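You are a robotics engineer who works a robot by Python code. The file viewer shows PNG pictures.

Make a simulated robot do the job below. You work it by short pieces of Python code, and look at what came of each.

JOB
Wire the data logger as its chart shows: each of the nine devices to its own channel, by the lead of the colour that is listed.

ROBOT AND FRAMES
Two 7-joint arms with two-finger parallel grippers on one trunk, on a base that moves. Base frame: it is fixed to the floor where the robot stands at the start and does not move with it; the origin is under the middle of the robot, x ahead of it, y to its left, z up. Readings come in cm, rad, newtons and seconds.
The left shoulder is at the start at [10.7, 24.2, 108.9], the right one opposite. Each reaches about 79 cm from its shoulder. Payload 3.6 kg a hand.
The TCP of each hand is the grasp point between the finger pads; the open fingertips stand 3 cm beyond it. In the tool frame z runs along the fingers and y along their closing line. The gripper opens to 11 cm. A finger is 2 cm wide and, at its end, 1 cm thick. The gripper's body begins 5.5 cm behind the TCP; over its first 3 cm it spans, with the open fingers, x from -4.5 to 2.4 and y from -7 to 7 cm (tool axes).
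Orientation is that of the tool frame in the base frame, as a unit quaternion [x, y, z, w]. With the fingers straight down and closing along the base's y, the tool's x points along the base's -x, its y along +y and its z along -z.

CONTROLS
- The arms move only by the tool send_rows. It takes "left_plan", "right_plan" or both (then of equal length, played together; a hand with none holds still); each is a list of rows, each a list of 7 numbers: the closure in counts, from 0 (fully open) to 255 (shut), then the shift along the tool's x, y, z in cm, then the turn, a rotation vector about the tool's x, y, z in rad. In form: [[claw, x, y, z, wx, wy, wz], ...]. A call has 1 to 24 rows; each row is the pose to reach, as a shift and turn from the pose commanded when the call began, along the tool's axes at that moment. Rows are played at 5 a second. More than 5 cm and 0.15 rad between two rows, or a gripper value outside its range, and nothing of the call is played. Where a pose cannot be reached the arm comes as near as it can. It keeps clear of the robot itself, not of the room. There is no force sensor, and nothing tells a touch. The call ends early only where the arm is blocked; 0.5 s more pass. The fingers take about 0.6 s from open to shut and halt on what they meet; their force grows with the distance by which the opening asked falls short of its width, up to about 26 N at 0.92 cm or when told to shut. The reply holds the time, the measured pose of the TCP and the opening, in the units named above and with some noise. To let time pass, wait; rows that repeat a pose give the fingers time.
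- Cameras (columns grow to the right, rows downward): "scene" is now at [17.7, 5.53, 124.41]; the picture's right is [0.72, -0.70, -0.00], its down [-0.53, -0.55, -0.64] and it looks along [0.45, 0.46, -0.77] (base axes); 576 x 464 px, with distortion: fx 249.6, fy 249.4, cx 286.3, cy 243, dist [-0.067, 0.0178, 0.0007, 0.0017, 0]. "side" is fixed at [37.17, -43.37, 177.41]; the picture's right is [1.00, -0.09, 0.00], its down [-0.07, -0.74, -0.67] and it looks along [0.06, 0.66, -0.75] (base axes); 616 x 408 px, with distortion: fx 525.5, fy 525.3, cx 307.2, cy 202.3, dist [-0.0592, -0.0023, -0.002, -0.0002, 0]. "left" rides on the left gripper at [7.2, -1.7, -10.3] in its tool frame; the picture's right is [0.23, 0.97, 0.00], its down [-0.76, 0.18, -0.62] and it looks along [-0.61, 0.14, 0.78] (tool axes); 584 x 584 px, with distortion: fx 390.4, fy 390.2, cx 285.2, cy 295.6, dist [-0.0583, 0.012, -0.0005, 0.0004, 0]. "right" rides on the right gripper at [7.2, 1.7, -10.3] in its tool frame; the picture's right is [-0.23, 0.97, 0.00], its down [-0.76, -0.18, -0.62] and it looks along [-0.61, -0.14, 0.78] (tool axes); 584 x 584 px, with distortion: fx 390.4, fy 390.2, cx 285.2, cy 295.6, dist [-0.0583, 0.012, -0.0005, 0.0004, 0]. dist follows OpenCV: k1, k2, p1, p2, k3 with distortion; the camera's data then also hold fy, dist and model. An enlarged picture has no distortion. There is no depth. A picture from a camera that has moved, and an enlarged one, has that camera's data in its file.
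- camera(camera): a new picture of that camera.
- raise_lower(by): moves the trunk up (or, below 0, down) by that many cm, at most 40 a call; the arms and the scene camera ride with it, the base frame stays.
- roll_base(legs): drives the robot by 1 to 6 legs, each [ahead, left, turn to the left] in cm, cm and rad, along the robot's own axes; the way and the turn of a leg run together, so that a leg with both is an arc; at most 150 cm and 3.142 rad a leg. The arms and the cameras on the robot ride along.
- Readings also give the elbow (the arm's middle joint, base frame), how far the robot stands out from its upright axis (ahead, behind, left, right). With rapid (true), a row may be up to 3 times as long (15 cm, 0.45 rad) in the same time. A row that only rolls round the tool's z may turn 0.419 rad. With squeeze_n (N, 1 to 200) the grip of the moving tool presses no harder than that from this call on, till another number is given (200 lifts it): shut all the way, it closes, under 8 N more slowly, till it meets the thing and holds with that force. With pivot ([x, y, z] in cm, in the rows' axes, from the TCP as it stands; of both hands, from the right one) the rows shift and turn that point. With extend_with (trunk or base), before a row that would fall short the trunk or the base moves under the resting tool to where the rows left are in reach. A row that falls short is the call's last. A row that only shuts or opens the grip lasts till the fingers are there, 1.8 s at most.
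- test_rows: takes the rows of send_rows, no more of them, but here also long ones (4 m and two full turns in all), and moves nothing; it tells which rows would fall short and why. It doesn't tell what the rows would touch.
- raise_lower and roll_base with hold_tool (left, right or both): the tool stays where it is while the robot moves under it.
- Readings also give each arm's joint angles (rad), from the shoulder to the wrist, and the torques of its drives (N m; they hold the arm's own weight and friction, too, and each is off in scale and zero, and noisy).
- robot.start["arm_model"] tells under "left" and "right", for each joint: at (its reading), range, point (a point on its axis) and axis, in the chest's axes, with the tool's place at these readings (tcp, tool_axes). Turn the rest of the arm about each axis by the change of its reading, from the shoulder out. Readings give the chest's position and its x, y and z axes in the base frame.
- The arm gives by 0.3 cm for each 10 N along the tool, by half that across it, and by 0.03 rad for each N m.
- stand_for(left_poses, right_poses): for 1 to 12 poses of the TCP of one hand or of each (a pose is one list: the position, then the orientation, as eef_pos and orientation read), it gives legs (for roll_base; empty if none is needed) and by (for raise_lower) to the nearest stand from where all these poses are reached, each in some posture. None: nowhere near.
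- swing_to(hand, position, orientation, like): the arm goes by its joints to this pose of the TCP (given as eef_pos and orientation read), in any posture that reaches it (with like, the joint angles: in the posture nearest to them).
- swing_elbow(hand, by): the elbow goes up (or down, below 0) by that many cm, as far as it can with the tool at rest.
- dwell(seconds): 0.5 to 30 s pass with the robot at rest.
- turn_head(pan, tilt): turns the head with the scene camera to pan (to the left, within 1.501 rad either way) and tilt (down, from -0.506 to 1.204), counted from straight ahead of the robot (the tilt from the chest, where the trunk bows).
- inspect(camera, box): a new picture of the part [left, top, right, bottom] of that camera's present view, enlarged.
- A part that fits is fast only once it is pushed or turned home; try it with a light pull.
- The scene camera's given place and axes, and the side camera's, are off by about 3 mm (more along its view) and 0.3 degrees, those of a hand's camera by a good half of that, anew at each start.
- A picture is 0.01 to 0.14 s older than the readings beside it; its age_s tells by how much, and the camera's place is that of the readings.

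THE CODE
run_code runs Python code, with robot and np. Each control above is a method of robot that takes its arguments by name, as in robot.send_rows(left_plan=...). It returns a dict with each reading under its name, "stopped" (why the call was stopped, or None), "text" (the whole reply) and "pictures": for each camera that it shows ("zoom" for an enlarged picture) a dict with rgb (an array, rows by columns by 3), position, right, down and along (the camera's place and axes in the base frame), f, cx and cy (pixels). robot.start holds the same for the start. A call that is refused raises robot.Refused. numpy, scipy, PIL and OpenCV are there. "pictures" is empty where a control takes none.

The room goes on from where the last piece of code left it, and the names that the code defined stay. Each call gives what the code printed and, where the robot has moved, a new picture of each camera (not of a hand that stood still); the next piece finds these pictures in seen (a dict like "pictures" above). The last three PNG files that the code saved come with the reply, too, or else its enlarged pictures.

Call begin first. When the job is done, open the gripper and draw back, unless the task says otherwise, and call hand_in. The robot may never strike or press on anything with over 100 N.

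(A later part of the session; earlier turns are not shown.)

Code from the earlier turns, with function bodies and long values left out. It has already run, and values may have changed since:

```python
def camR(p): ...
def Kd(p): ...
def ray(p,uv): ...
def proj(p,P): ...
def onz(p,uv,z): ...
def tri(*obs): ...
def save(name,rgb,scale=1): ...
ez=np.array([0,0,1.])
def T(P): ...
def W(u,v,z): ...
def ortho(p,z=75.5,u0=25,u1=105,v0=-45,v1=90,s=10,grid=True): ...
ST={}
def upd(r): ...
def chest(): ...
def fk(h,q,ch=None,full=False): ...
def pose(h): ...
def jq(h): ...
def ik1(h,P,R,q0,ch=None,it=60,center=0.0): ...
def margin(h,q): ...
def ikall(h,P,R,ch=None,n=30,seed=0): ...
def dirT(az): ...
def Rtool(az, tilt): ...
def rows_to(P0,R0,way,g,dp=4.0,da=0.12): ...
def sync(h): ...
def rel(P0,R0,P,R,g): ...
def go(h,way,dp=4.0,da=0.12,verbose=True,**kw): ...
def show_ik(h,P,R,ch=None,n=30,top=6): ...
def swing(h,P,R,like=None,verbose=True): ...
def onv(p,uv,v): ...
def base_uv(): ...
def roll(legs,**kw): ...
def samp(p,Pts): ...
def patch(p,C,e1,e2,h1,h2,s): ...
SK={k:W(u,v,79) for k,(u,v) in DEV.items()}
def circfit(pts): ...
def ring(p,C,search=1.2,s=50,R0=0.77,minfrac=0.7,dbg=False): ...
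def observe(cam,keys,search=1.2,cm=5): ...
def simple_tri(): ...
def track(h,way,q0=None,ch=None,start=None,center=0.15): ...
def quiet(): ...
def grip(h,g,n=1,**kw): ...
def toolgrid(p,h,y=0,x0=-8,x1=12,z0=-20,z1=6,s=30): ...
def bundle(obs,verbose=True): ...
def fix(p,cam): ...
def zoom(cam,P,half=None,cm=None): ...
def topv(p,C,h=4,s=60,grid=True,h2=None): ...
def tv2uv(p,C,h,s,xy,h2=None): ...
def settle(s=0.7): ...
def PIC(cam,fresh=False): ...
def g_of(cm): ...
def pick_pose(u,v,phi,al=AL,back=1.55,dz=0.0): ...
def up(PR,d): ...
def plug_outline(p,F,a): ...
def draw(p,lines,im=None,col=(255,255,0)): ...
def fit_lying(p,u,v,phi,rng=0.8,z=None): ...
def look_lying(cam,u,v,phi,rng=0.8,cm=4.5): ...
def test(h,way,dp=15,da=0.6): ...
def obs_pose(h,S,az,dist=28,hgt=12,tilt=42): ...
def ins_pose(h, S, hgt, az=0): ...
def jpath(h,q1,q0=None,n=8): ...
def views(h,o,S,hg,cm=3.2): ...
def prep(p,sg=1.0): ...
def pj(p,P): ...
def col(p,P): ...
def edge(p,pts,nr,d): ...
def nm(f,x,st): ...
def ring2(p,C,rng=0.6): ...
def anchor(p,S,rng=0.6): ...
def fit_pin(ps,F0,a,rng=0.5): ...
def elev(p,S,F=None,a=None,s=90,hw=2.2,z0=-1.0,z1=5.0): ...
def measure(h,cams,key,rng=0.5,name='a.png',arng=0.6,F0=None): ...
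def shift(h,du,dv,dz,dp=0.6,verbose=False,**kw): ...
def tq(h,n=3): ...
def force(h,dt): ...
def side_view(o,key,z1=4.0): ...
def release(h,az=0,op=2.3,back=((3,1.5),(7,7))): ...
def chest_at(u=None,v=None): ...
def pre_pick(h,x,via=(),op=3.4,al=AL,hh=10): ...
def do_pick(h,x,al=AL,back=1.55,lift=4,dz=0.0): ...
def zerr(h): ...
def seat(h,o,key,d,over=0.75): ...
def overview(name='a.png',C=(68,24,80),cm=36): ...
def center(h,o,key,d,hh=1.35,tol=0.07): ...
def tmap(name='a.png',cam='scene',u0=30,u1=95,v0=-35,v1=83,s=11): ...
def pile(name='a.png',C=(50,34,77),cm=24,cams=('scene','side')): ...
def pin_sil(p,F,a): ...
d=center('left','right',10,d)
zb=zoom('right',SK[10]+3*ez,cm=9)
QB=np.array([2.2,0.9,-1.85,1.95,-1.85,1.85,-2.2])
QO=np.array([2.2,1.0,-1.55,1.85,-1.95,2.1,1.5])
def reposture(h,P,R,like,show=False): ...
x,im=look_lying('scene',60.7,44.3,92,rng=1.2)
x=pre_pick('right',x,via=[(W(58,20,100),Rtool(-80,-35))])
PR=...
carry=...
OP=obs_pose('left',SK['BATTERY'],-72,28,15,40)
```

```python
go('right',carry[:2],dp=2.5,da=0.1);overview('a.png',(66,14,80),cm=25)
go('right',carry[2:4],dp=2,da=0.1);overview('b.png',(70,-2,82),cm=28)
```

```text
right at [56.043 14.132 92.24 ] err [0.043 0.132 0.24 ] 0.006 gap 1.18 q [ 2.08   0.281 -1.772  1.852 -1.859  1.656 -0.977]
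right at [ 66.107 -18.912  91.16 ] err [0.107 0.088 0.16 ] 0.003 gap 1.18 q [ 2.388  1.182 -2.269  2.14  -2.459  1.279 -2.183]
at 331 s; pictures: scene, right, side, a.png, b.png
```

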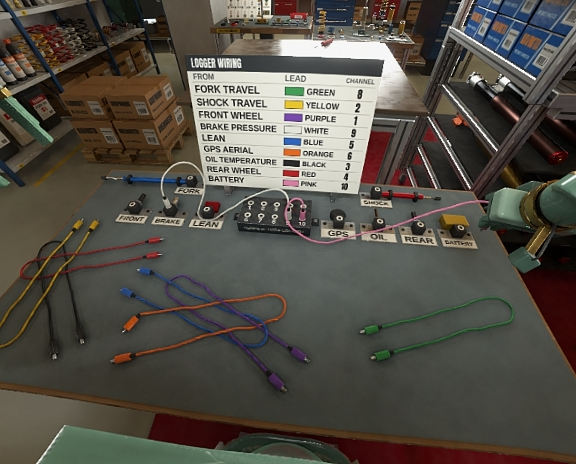

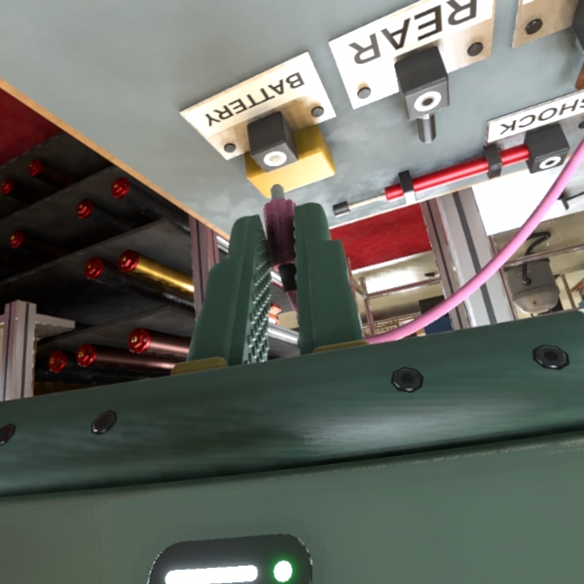

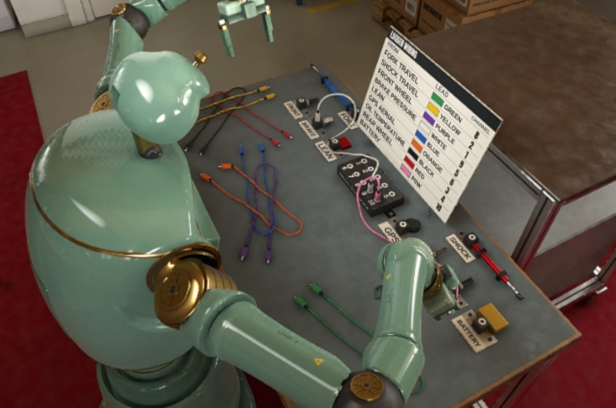

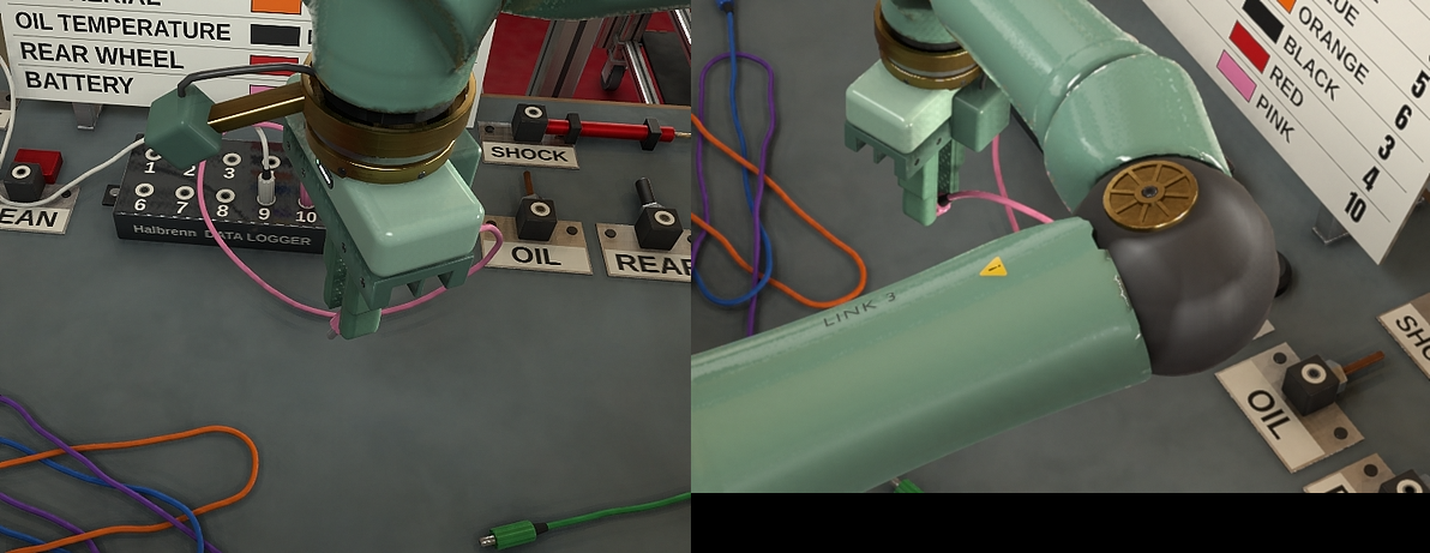

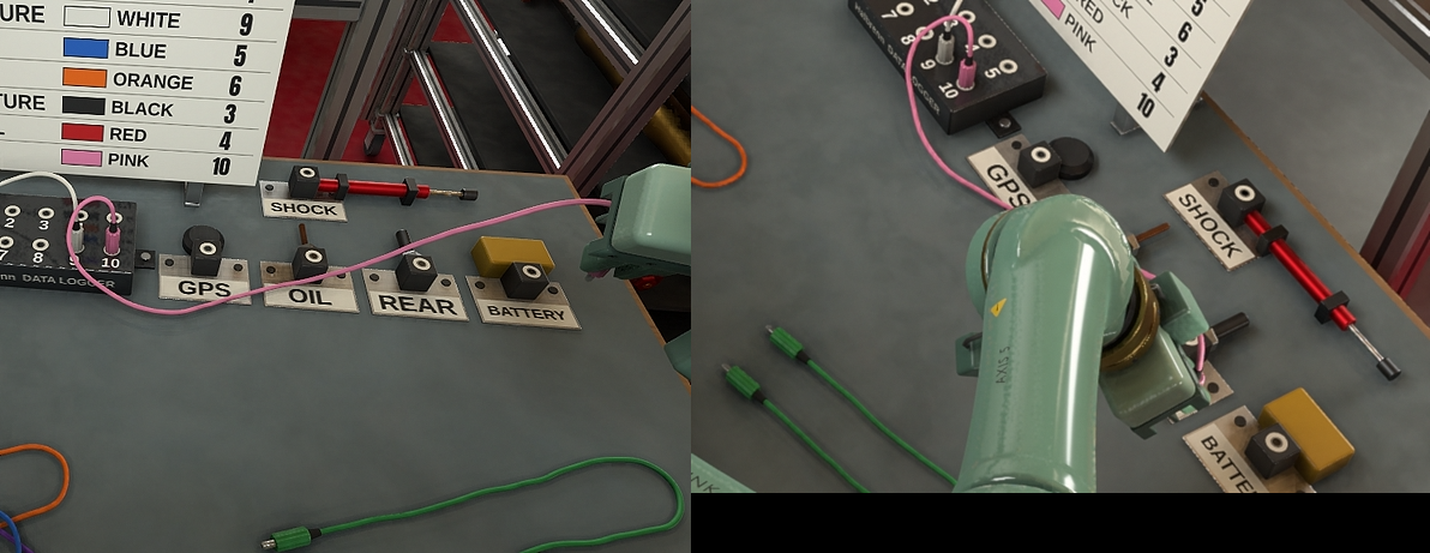

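```python
OP=obs_pose('left',SK['BATTERY'],-68,32,17,40);way=[(W(62,32,102),Rtool(-72,35)),OP];print(track('left',way))
go('right',[ins_pose('right',SK['BATTERY'],6,-12),ins_pose('right',SK['BATTERY'],2.5,-12)],dp=1.5)
go('left',way)
d=measure('right',['right','left'],'BATTERY')
```

```text
(array([ 1.611, -0.125, -1.239,  1.148, -2.293,  1.294,  2.789]), 0.21, np.float64(101.0), np.float64(0.0))
right at [ 74.193 -21.741  84.97 ] err [ 0.101  0.032 -0.064] 0.002 gap 1.18 q [ 2.121  1.019 -2.19   1.747 -2.367  1.005 -2.201]
left at [70.018 -3.138 92.44 ] err [-0.058 -0.026 -0.128] 0.005 gap 11.0 q [ 1.745 -0.089 -1.468  1.154 -2.03   1.103  2.901]
offset [ 0.01 -0.14  2.5 ] score 1.62 model [ 0.17 -0.08  2.41] anch [(array([-0.13, -0.02,  0.  ]), np.float64(1.008), np.float64(2.19)), (array([ 0.06, -0.13,  0.  ]), np.float64(0.998), np.float64(2.4))]
at 338 s; pictures: scene, right, left, side, a.png
```

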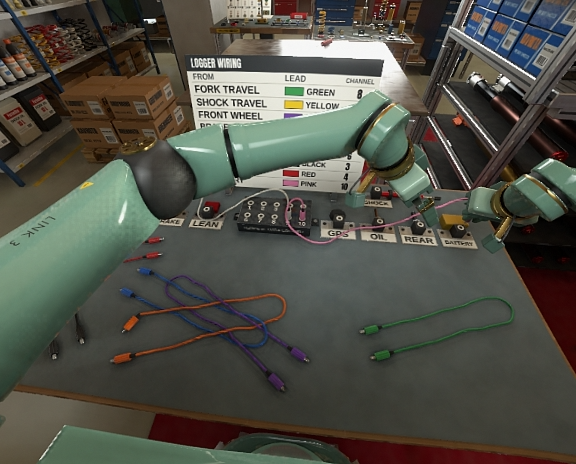

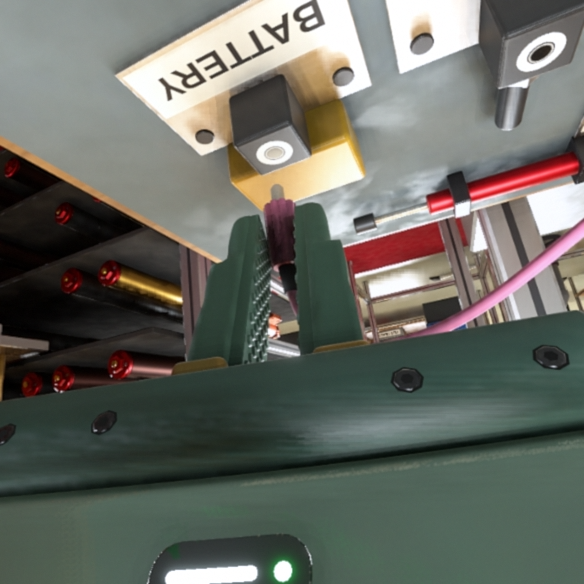

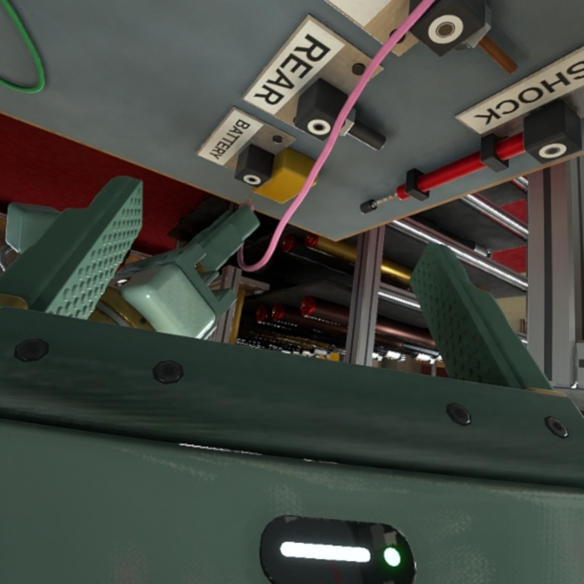

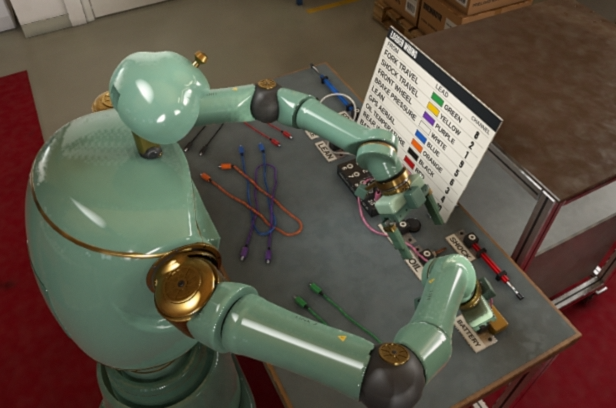

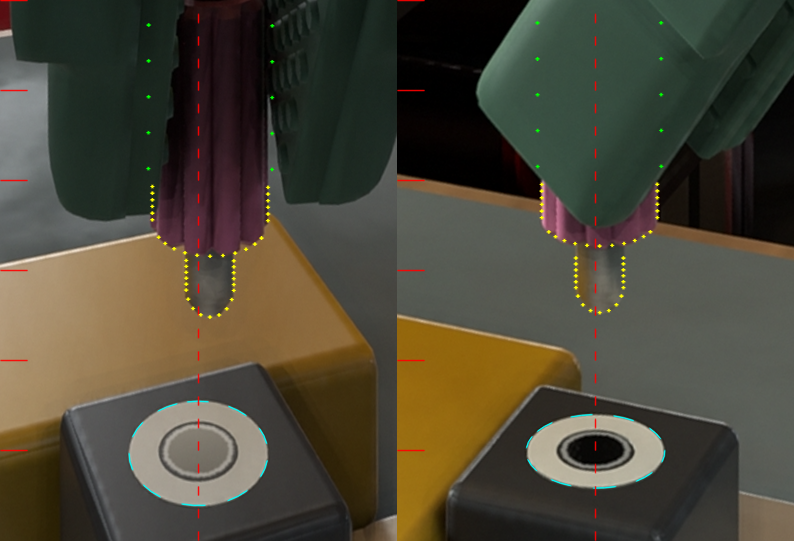

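```python
d=center('right','left','BATTERY',d)
if d is not None:
    ok=seat('right','left','BATTERY',d)
    if ok:
        release('right',az=-12,op=2.2,back=((3,2),(7,9)))
        zb=zoom('left',SK['BATTERY']+1.5*ez,cm=4);save('c.png',zb['rgb'][::-1,::-1],0.6)
```

```text
offset [0.07 0.01 1.36] score 1.46 model [0.07 0.16 1.32] anch [(array([ 0.26, -0.18,  0.  ]), np.float64(0.984), np.float64(1.83)), (array([ 0.06, -0.11,  0.  ]), np.float64(0.999), np.float64(2.15))]
offset [-0.01 -0.06  1.41] score 1.42 model [-0.1   0.13  1.27] anch [(array([ 0.19, -0.13,  0.  ]), np.float64(0.995), np.float64(1.86)), (array([ 0.05, -0.13,  0.  ]), np.float64(0.999), np.float64(2.19))]
 asked 0.45 face at 0.64 gap 1.18
 asked -0.55 face at 0.06 gap 1.18
 asked -0.75 face at 0.05 gap 1.18
 asked 0.19 face at 0.09 gap 1.18
SEATED
right grip 203 gap 2.27
right at [ 67.05  -20.175  91.46 ] err [-0.126 -0.049 -0.03 ] 0.003 gap 2.27 q [ 2.327  1.208 -2.178  2.086 -2.433  1.288 -2.271]
at 351 s; pictures: scene, right, side, b.png, a.png, c.png
```

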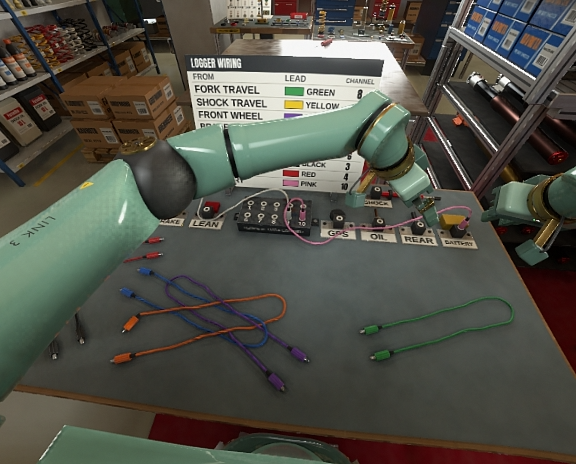

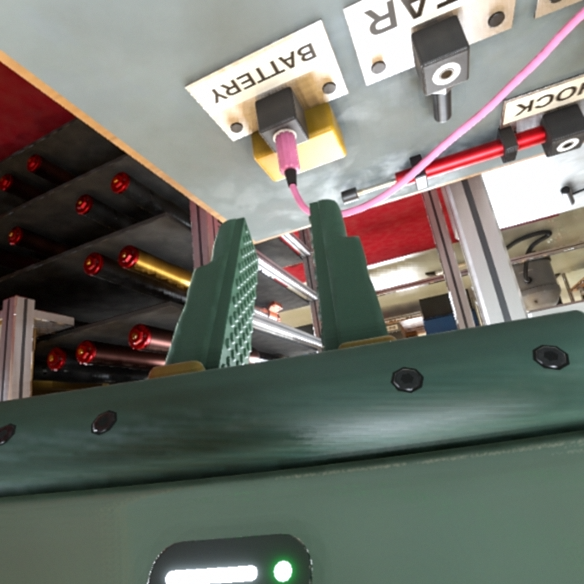

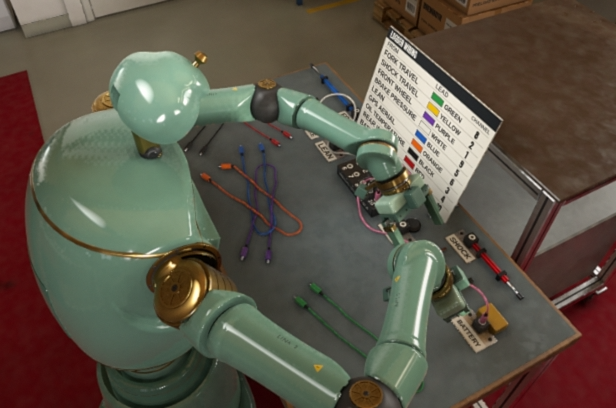

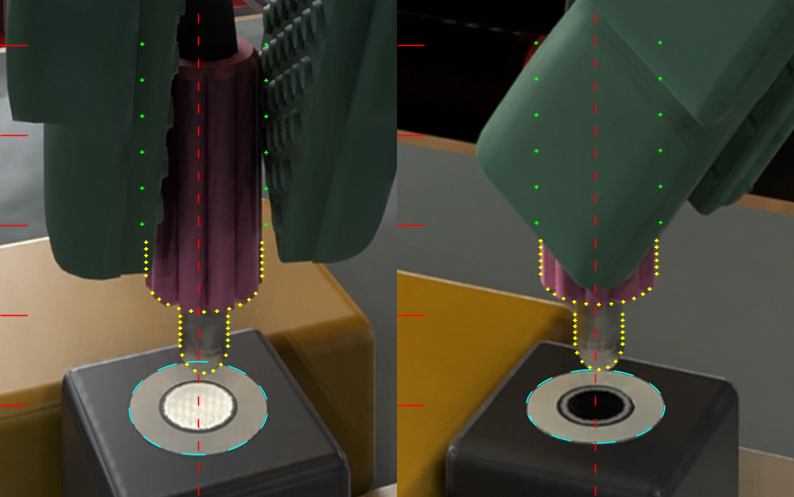

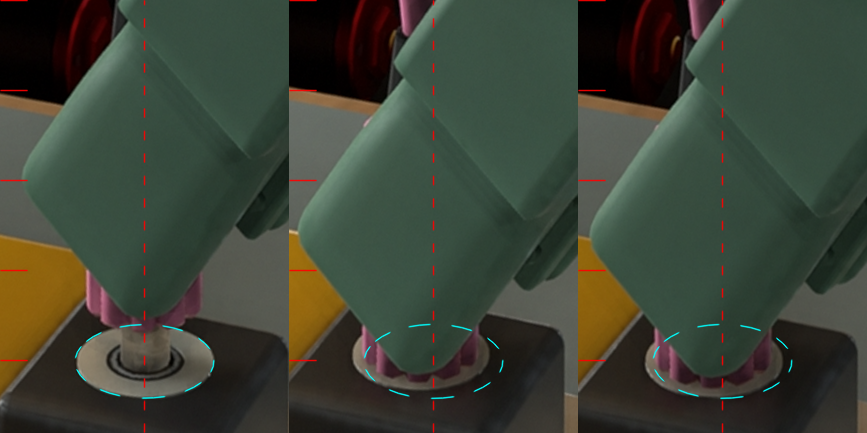

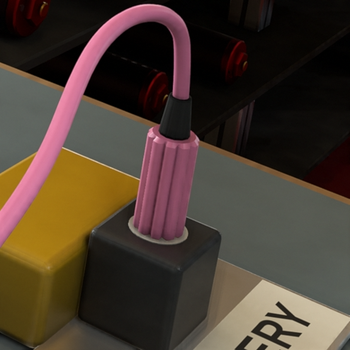

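```python
go('left',[(W(64,10,102),Rtool(-70,35)),(W(60,62,105),Rtool(-80,15))])
go('right',[(W(62,-16,102),Rtool(-35,15))])
roll([[0,14,0.004]])
upd(robot.turn_head(pan=0,tilt=0.9))
tmap()
```

```text
left at [ 60.121  62.243 104.77 ] err [ 0.121  0.243 -0.23 ] 0.008 gap 11.0 q [ 2.279  1.306 -1.662  1.487 -2.056  2.292  1.178]
right at [ 61.991 -15.991 101.89 ] err [-0.009  0.009 -0.11 ] 0.006 gap 2.27 q [ 2.539  1.011 -2.061  1.969 -2.039  1.859 -2.25 ]
base (array([11.018, 29.978]), np.float64(0.004935746031829558)) t 357.9
at 360 s; pictures: scene, right, left, side, a.png
```

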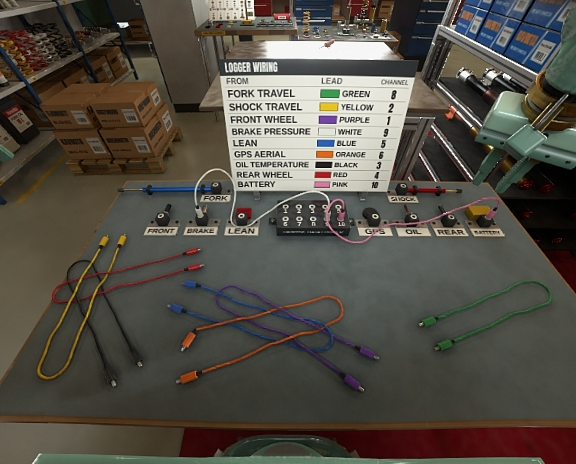

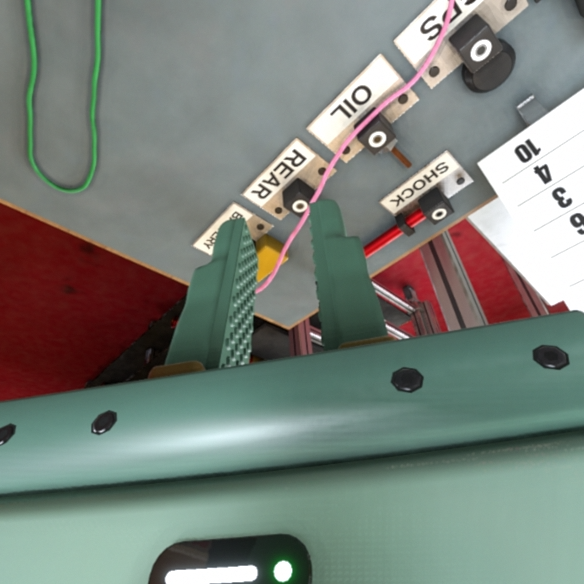

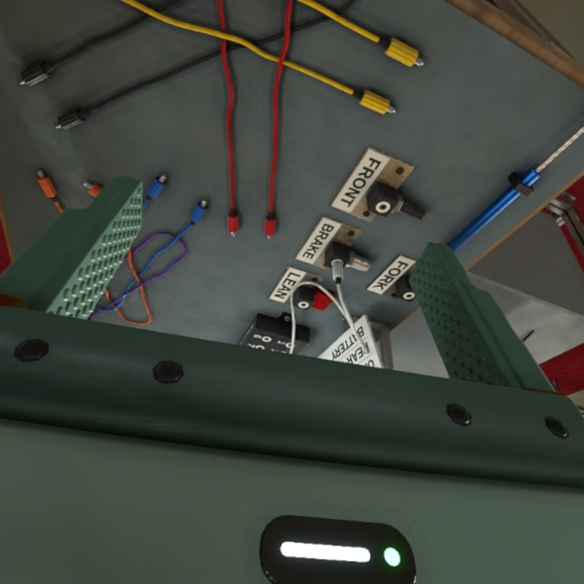

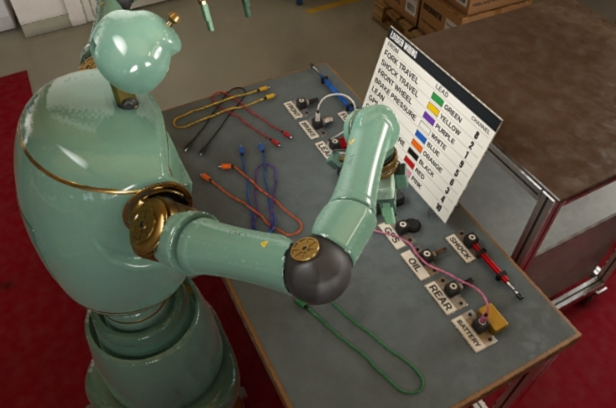

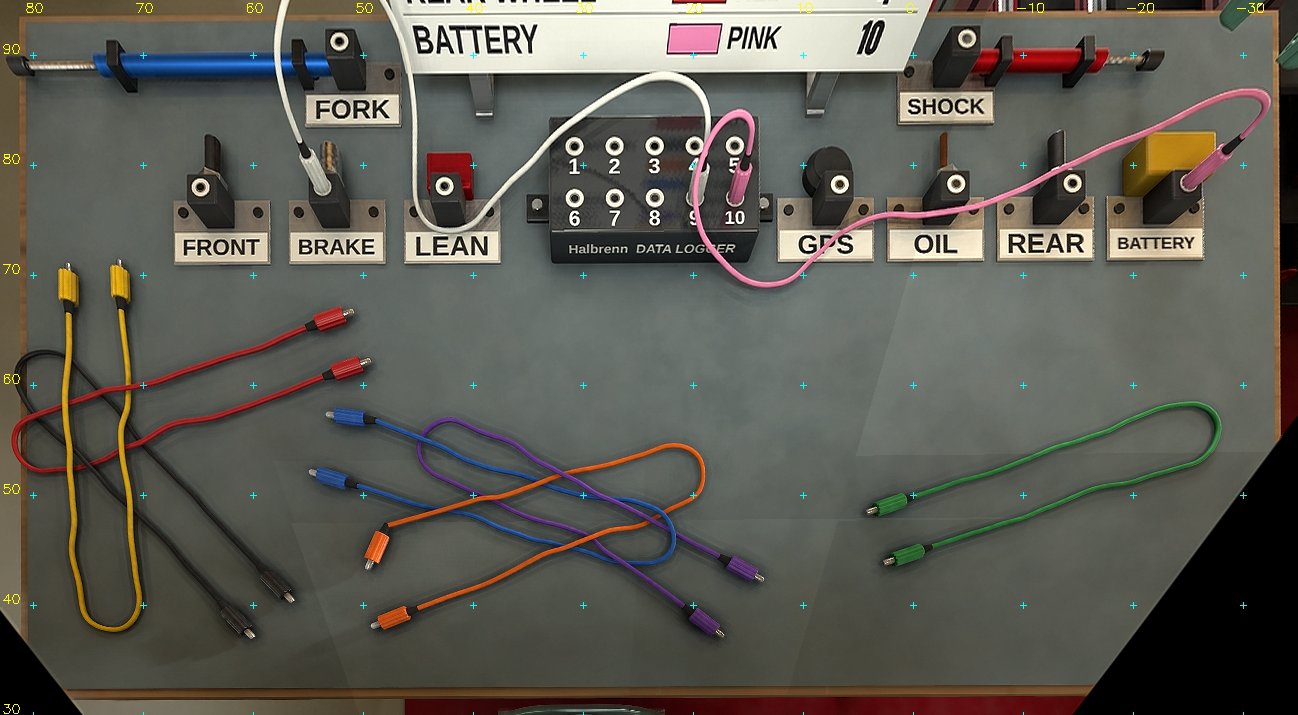

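```python
x,im=look_lying('scene',38.3,48.3,108);save('b.png',im)
PR=pick_pose(*x,back=1.65)
via=[(W(55,18,100),Rtool(-75,-25)),(W(46,38,94),Rtool(-75,-50))]
lift=[(W(46,38,95),Rtool(-80,-55)),(W(52,24,108),Rtool(-90,-55)),(W(52,22,120),Rtool(-90,-65)),(W(52,20,130),Rtool(-95,-75)),(W(52,18,140),Rtool(-100,-85)),(W(52,18,148),Rtool(-100,-95))]
print(track('right',via+[up(PR,10),PR]));print(track('right',via+[up(PR,10),PR]+lift))
r=test('right',via+[up(PR,10),PR])
```

```text
scene plug [ 38.35  48.19 111.74]
(array([ 1.305,  0.227, -1.715,  1.951, -2.066,  0.689, -0.487]), 0.32, np.float64(92.1), np.float64(0.0))
(array([ 2.237,  0.685, -0.677,  1.546, -1.276,  1.161, -0.3  ]), 0.22, np.float64(92.1), np.float64(0.0))
every row is in reach
at 360 s; pictures: scene, side, b.png
```

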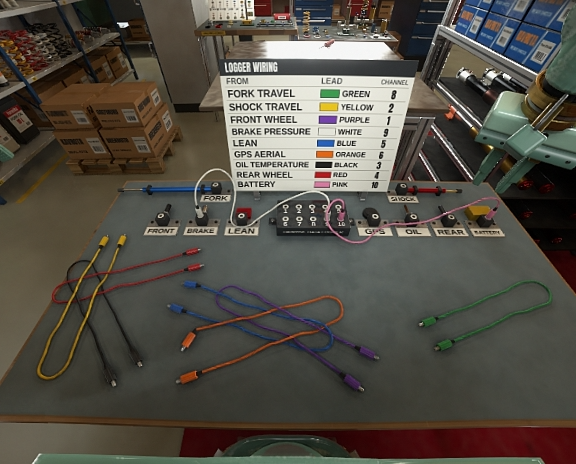

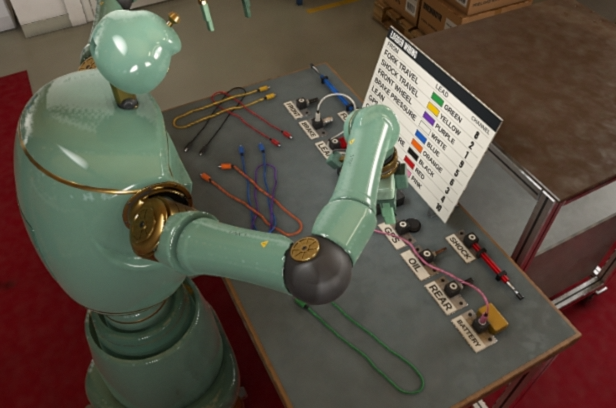

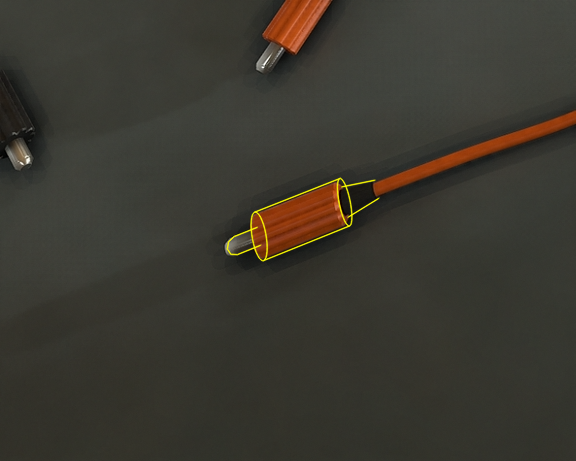

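```python
x=pre_pick('right',x,via=via)
if x is not None:
    PR=do_pick('right',x,back=1.65)
    if 1.0<ST['right_finger_gap']<1.35:
        go('right',lift[:2],dp=2);pile('b.png',C=(48,32,77))
        go('right',lift[2],dp=1.2);pile('c.png',C=(48,32,77))
```

```text
track (array([ 1.302,  0.224, -1.714,  1.949, -2.069,  0.692, -0.486]), 0.32, np.float64(92.1), np.float64(0.0))
right grip 175 gap 3.49
right at [39.481 45.005 80.94 ] err [-0.142  0.    -0.1  ] 0.004 gap 3.49 q [ 1.47   0.195 -1.817  1.997 -2.056  0.567 -0.283]
right plug [ 38.34  48.2  111.89]
right plug [ 38.5   48.07 111.03]
right at [39.873 44.798 78.68 ] err [0.101 0.026 0.14 ] 0.004 gap 3.49 q [ 1.429  0.206 -1.847  1.957 -2.053  0.532 -0.323]
right grip 255 gap 1.19
right at [39.664 44.869 82.69 ] err [-0.107  0.097  0.15 ] 0.004 gap 1.19 q [ 1.491  0.211 -1.782  2.032 -2.056  0.606 -0.265]
right at [ 52.008  24.028 108.17 ] err [0.008 0.028 0.17 ] 0.003 gap 1.18 q [ 1.929  0.956 -1.281  2.232 -1.311  1.045 -0.586]
right at [ 52.228  22.158 120.12 ] err [0.228 0.158 0.12 ] 0.001 gap 1.18 q [ 2.014  0.955 -1.086  2.068 -1.094  1.138 -0.644]
at 379 s; pictures: scene, right, side, a.png, b.png, c.png
```

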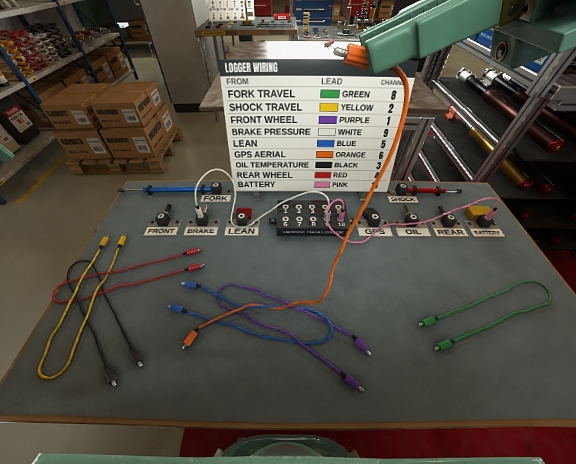

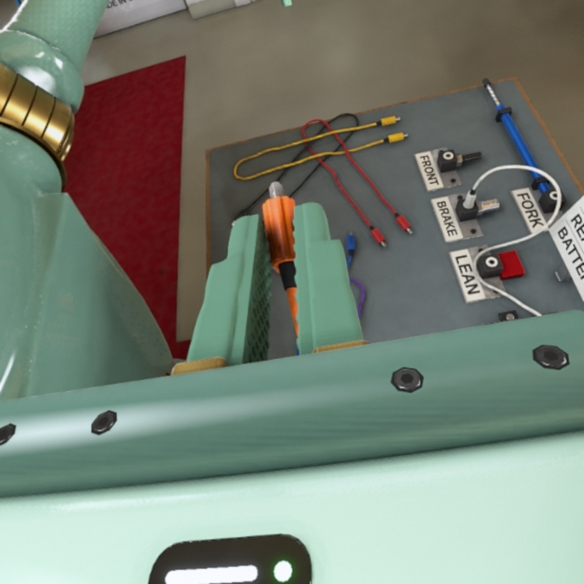

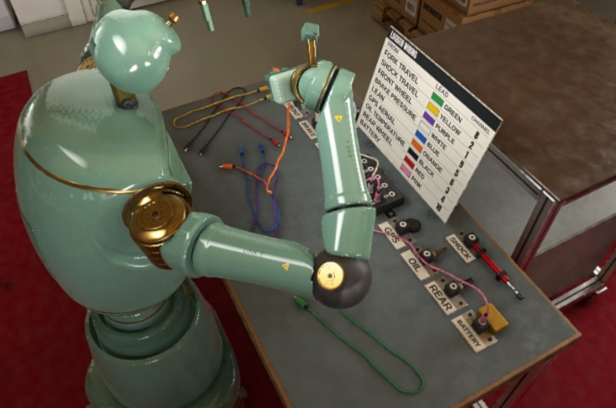

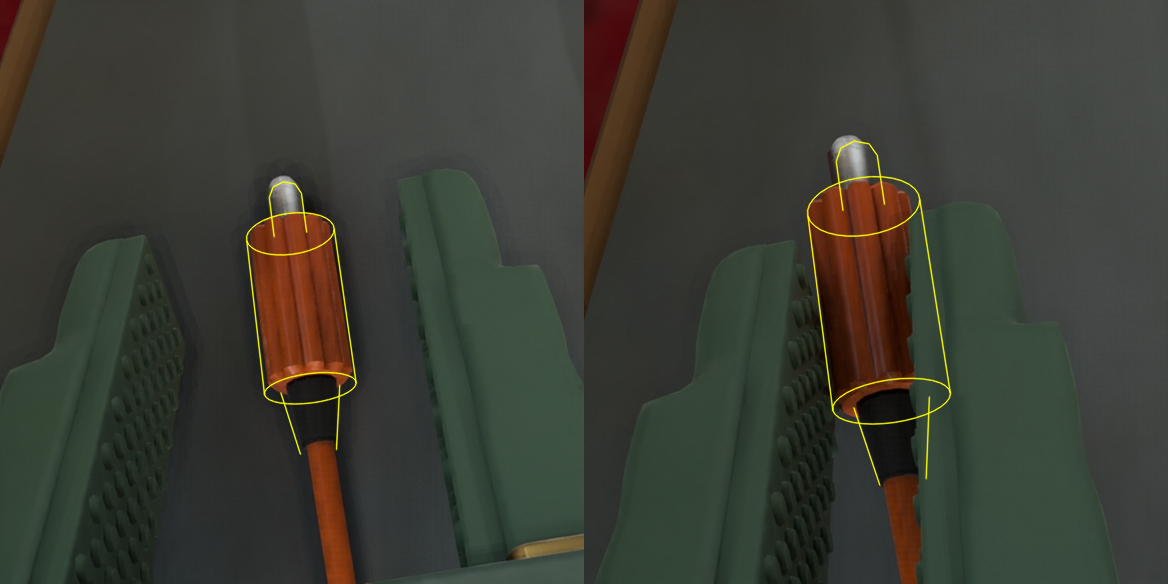

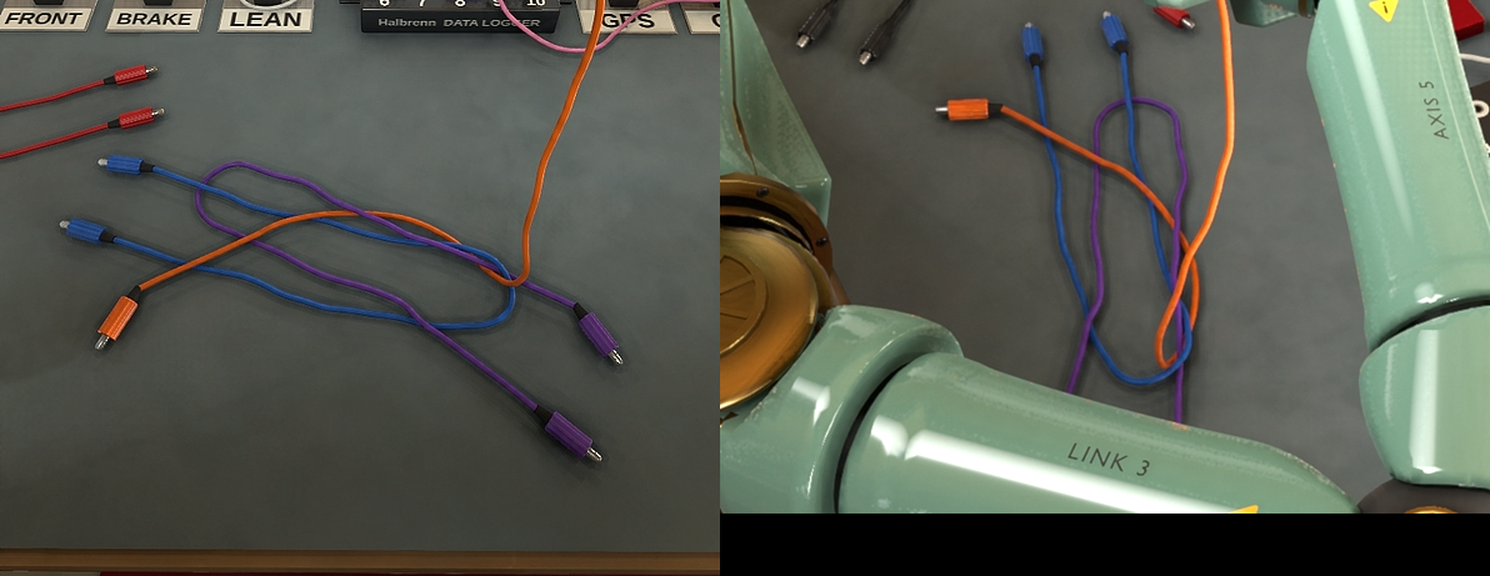

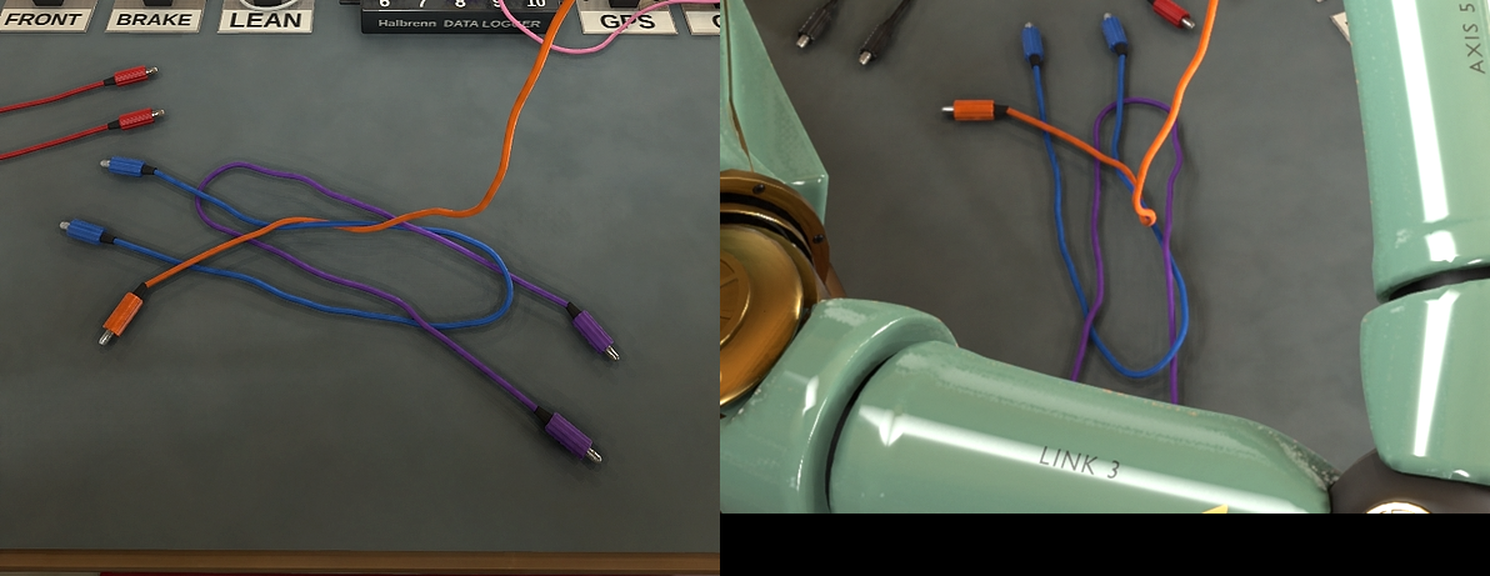

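```python
go('right',lift[3:5],dp=1.0);pile('a.png',C=(48,32,77))
go('right',lift[5],dp=1.0);pile('b.png',C=(48,32,77))
```

```text
right at [ 52.053  18.003 140.15 ] err [0.053 0.003 0.15 ] 0.002 gap 1.18 q [ 2.272  0.895 -0.935  1.747 -1.042  1.096 -0.41 ]
right at [ 52.095  18.137 148.35 ] err [0.095 0.137 0.35 ] 0.003 gap 1.18 q [ 2.349  0.775 -0.89   1.555 -1.049  1.028 -0.36 ]
at 389 s; pictures: scene, right, side, a.png, b.png
```

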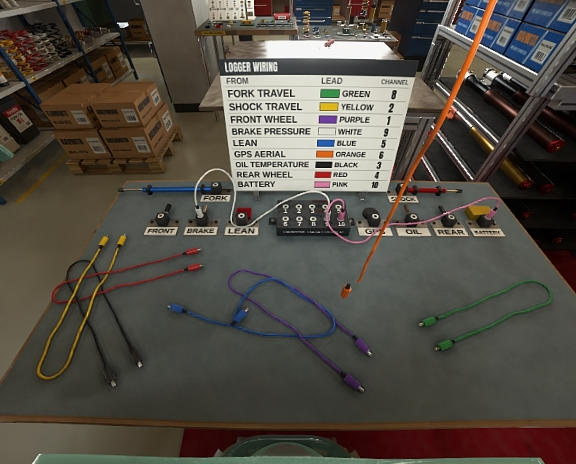

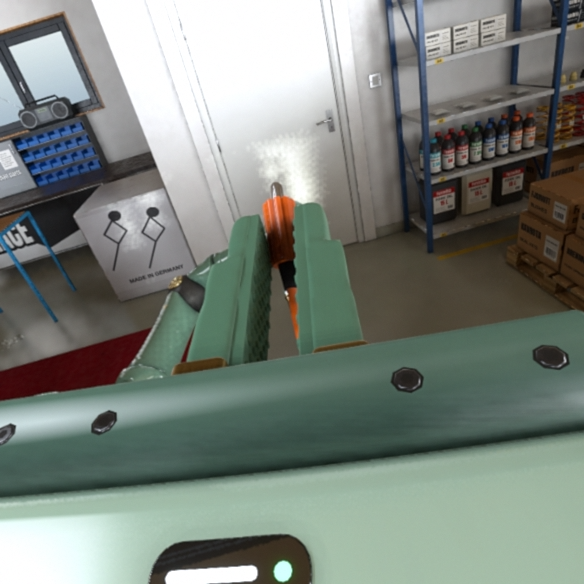

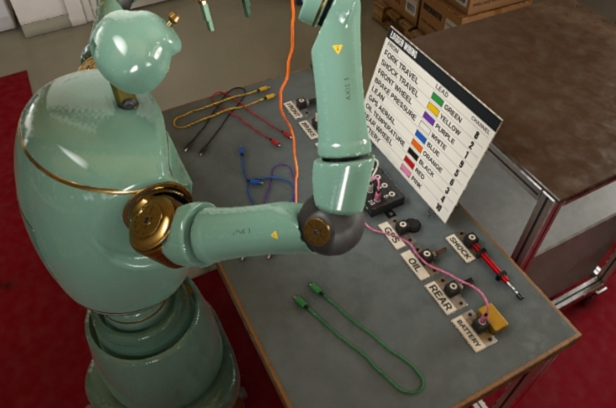

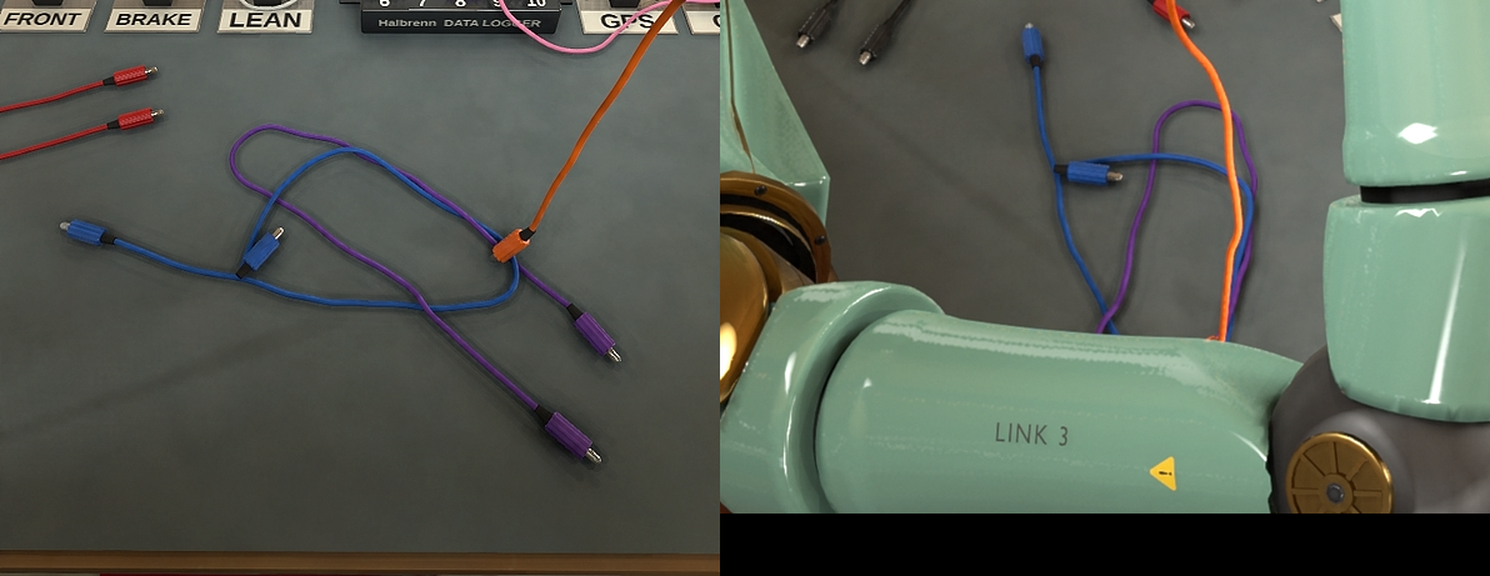

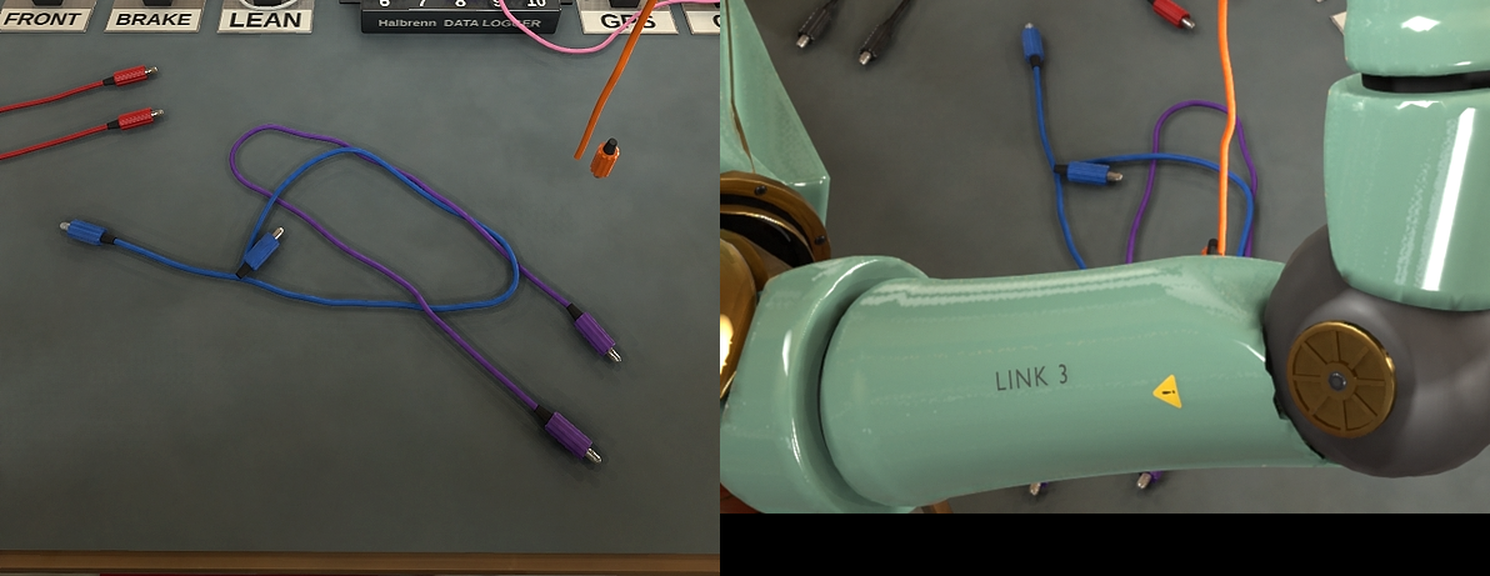

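```python
way=[(W(58,9,147),Rtool(-100,-90)),(W(58,7,138),Rtool(-100,-80)),(W(58,-2,126),Rtool(-95,-60)),(W(59,-14,110),Rtool(-75,-20)),(W(61,-14,99),Rtool(-45,15)),(W(66,2,95),Rtool(-5,35)),ins_pose('right',SK['GPS'],8,0)]
print(track('right',way))
go('right',way[0],dp=0.8,da=0.04)
go('right',way[1],dp=0.7);pile('a.png',C=(58,10,80),cm=20,cams=('scene',))
go('right',way[2:6],dp=2,da=0.1);overview('b.png',(64,4,80),cm=28)
```

```text
(array([ 2.06 ,  0.796, -1.939,  1.85 , -2.405,  1.253, -2.25 ]), 0.3, np.float64(112.1), np.float64(0.0))
right at [ 57.942   9.129 147.16 ] err [-0.058  0.129  0.16 ] 0.003 gap 1.18 q [ 2.346  0.792 -0.908  1.201 -1.059  1.47  -0.794]
right at [ 58.039   7.027 138.34 ] err [0.039 0.027 0.34 ] 0.004 gap 1.18 q [ 2.244  0.969 -0.977  1.407 -1.056  1.56  -0.899]
right at [66.067  2.222 94.98 ] err [ 0.067  0.222 -0.02 ] 0.004 gap 1.17 q [ 2.108  1.108 -1.812  2.18  -2.485  1.522 -2.33 ]
at 411 s; pictures: scene, right, side, a.png, b.png
```

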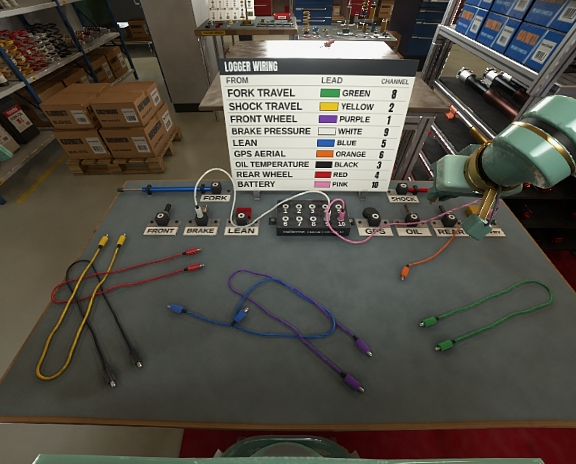

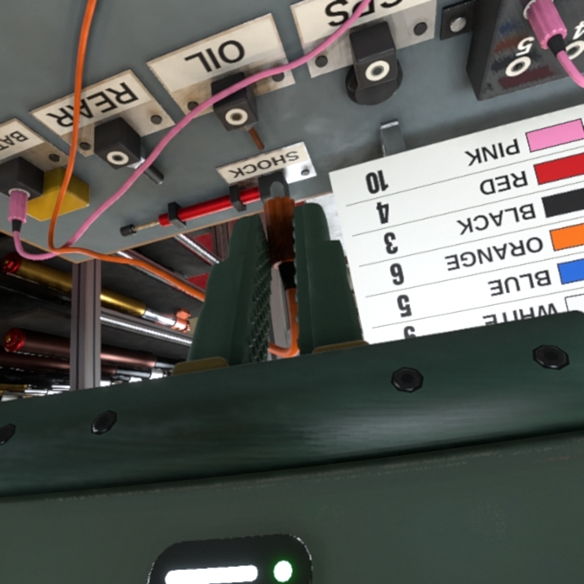

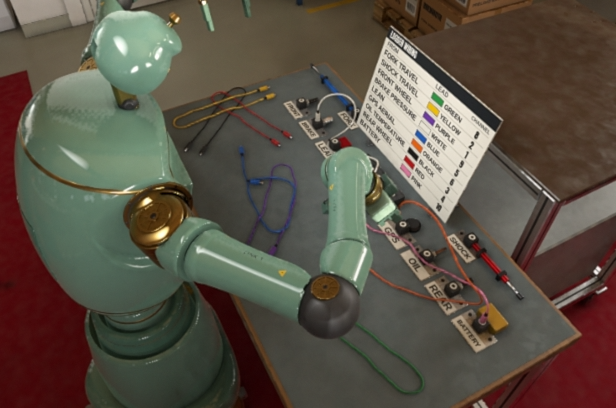

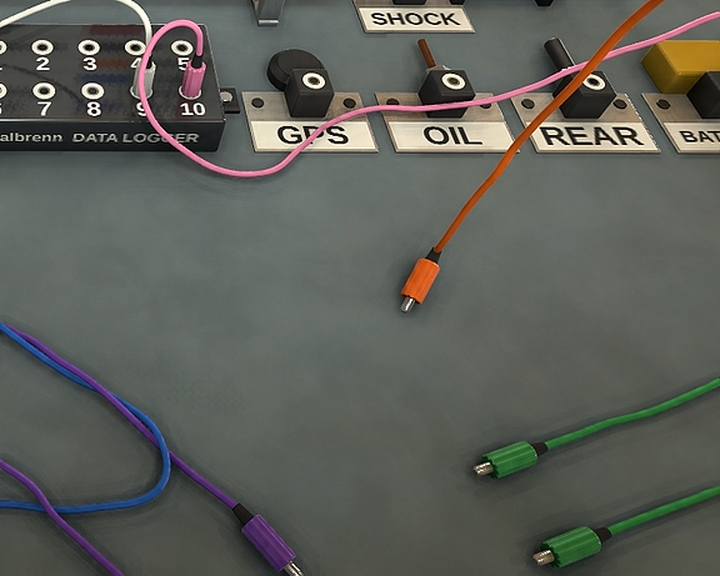

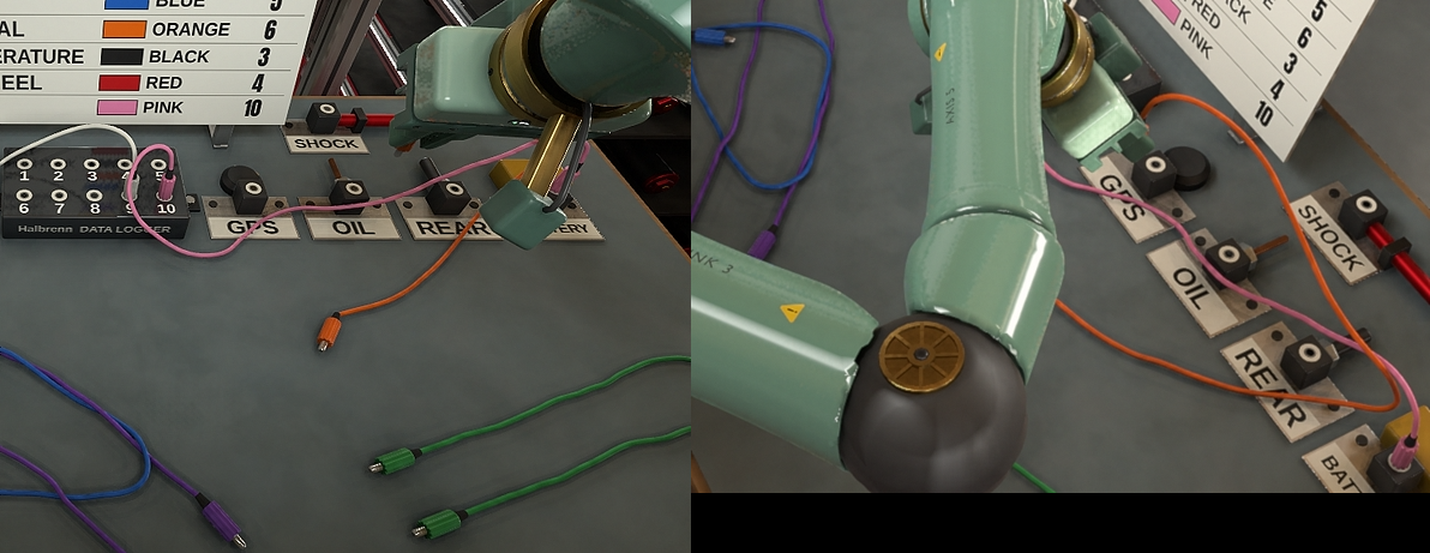

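```python
way=[(W(60,0,104),Rtool(-45,10)),(W(57,2,120),Rtool(-85,-45)),(W(57,5,136),Rtool(-95,-75)),(W(57,7,145),Rtool(-95,-90)),(W(61,44,144),Rtool(-90,-95)),(W(62,43,138),Rtool(-90,-88))]
way2=[(W(63,20,131),Rtool(-92,-70)),(W(63,-4,115),Rtool(-85,-35)),(W(63,2,102),Rtool(-45,10)),(W(66,8,95),Rtool(-5,35))]
print(track('right',way),track('right',way+way2))
go('right',way[:4],dp=1.6,da=0.08)
go('right',way[4],dp=0.8,da=0.04)
go('right',way[5],dp=0.7);pile('a.png',C=(60,38,78),cm=20,cams=('scene',))
```

```text
(array([ 2.161,  0.108, -0.957,  1.158, -1.214,  0.961, -0.643]), 0.35, np.float64(113.1), np.float64(0.0)) (array([ 2.22 ,  0.901, -1.932,  2.176, -2.461,  1.52 , -2.128]), 0.34, np.float64(113.1), np.float64(0.0))
right at [ 57.074   7.224 144.92 ] err [ 0.074  0.224 -0.08 ] 0.004 gap 1.17 q [ 2.342  0.876 -0.995  1.23  -0.901  1.515 -0.915]
right at [ 61.107  44.219 144.09 ] err [0.107 0.219 0.09 ] 0.004 gap 1.17 q [ 2.286  0.084 -1.066  1.047 -0.911  0.805 -0.719]
right at [ 62.049  43.009 138.22 ] err [0.049 0.009 0.22 ] 0.004 gap 1.17 q [ 2.231  0.171 -1.141  1.183 -0.951  0.845 -0.71 ]
at 436 s; pictures: scene, right, side, a.png
```

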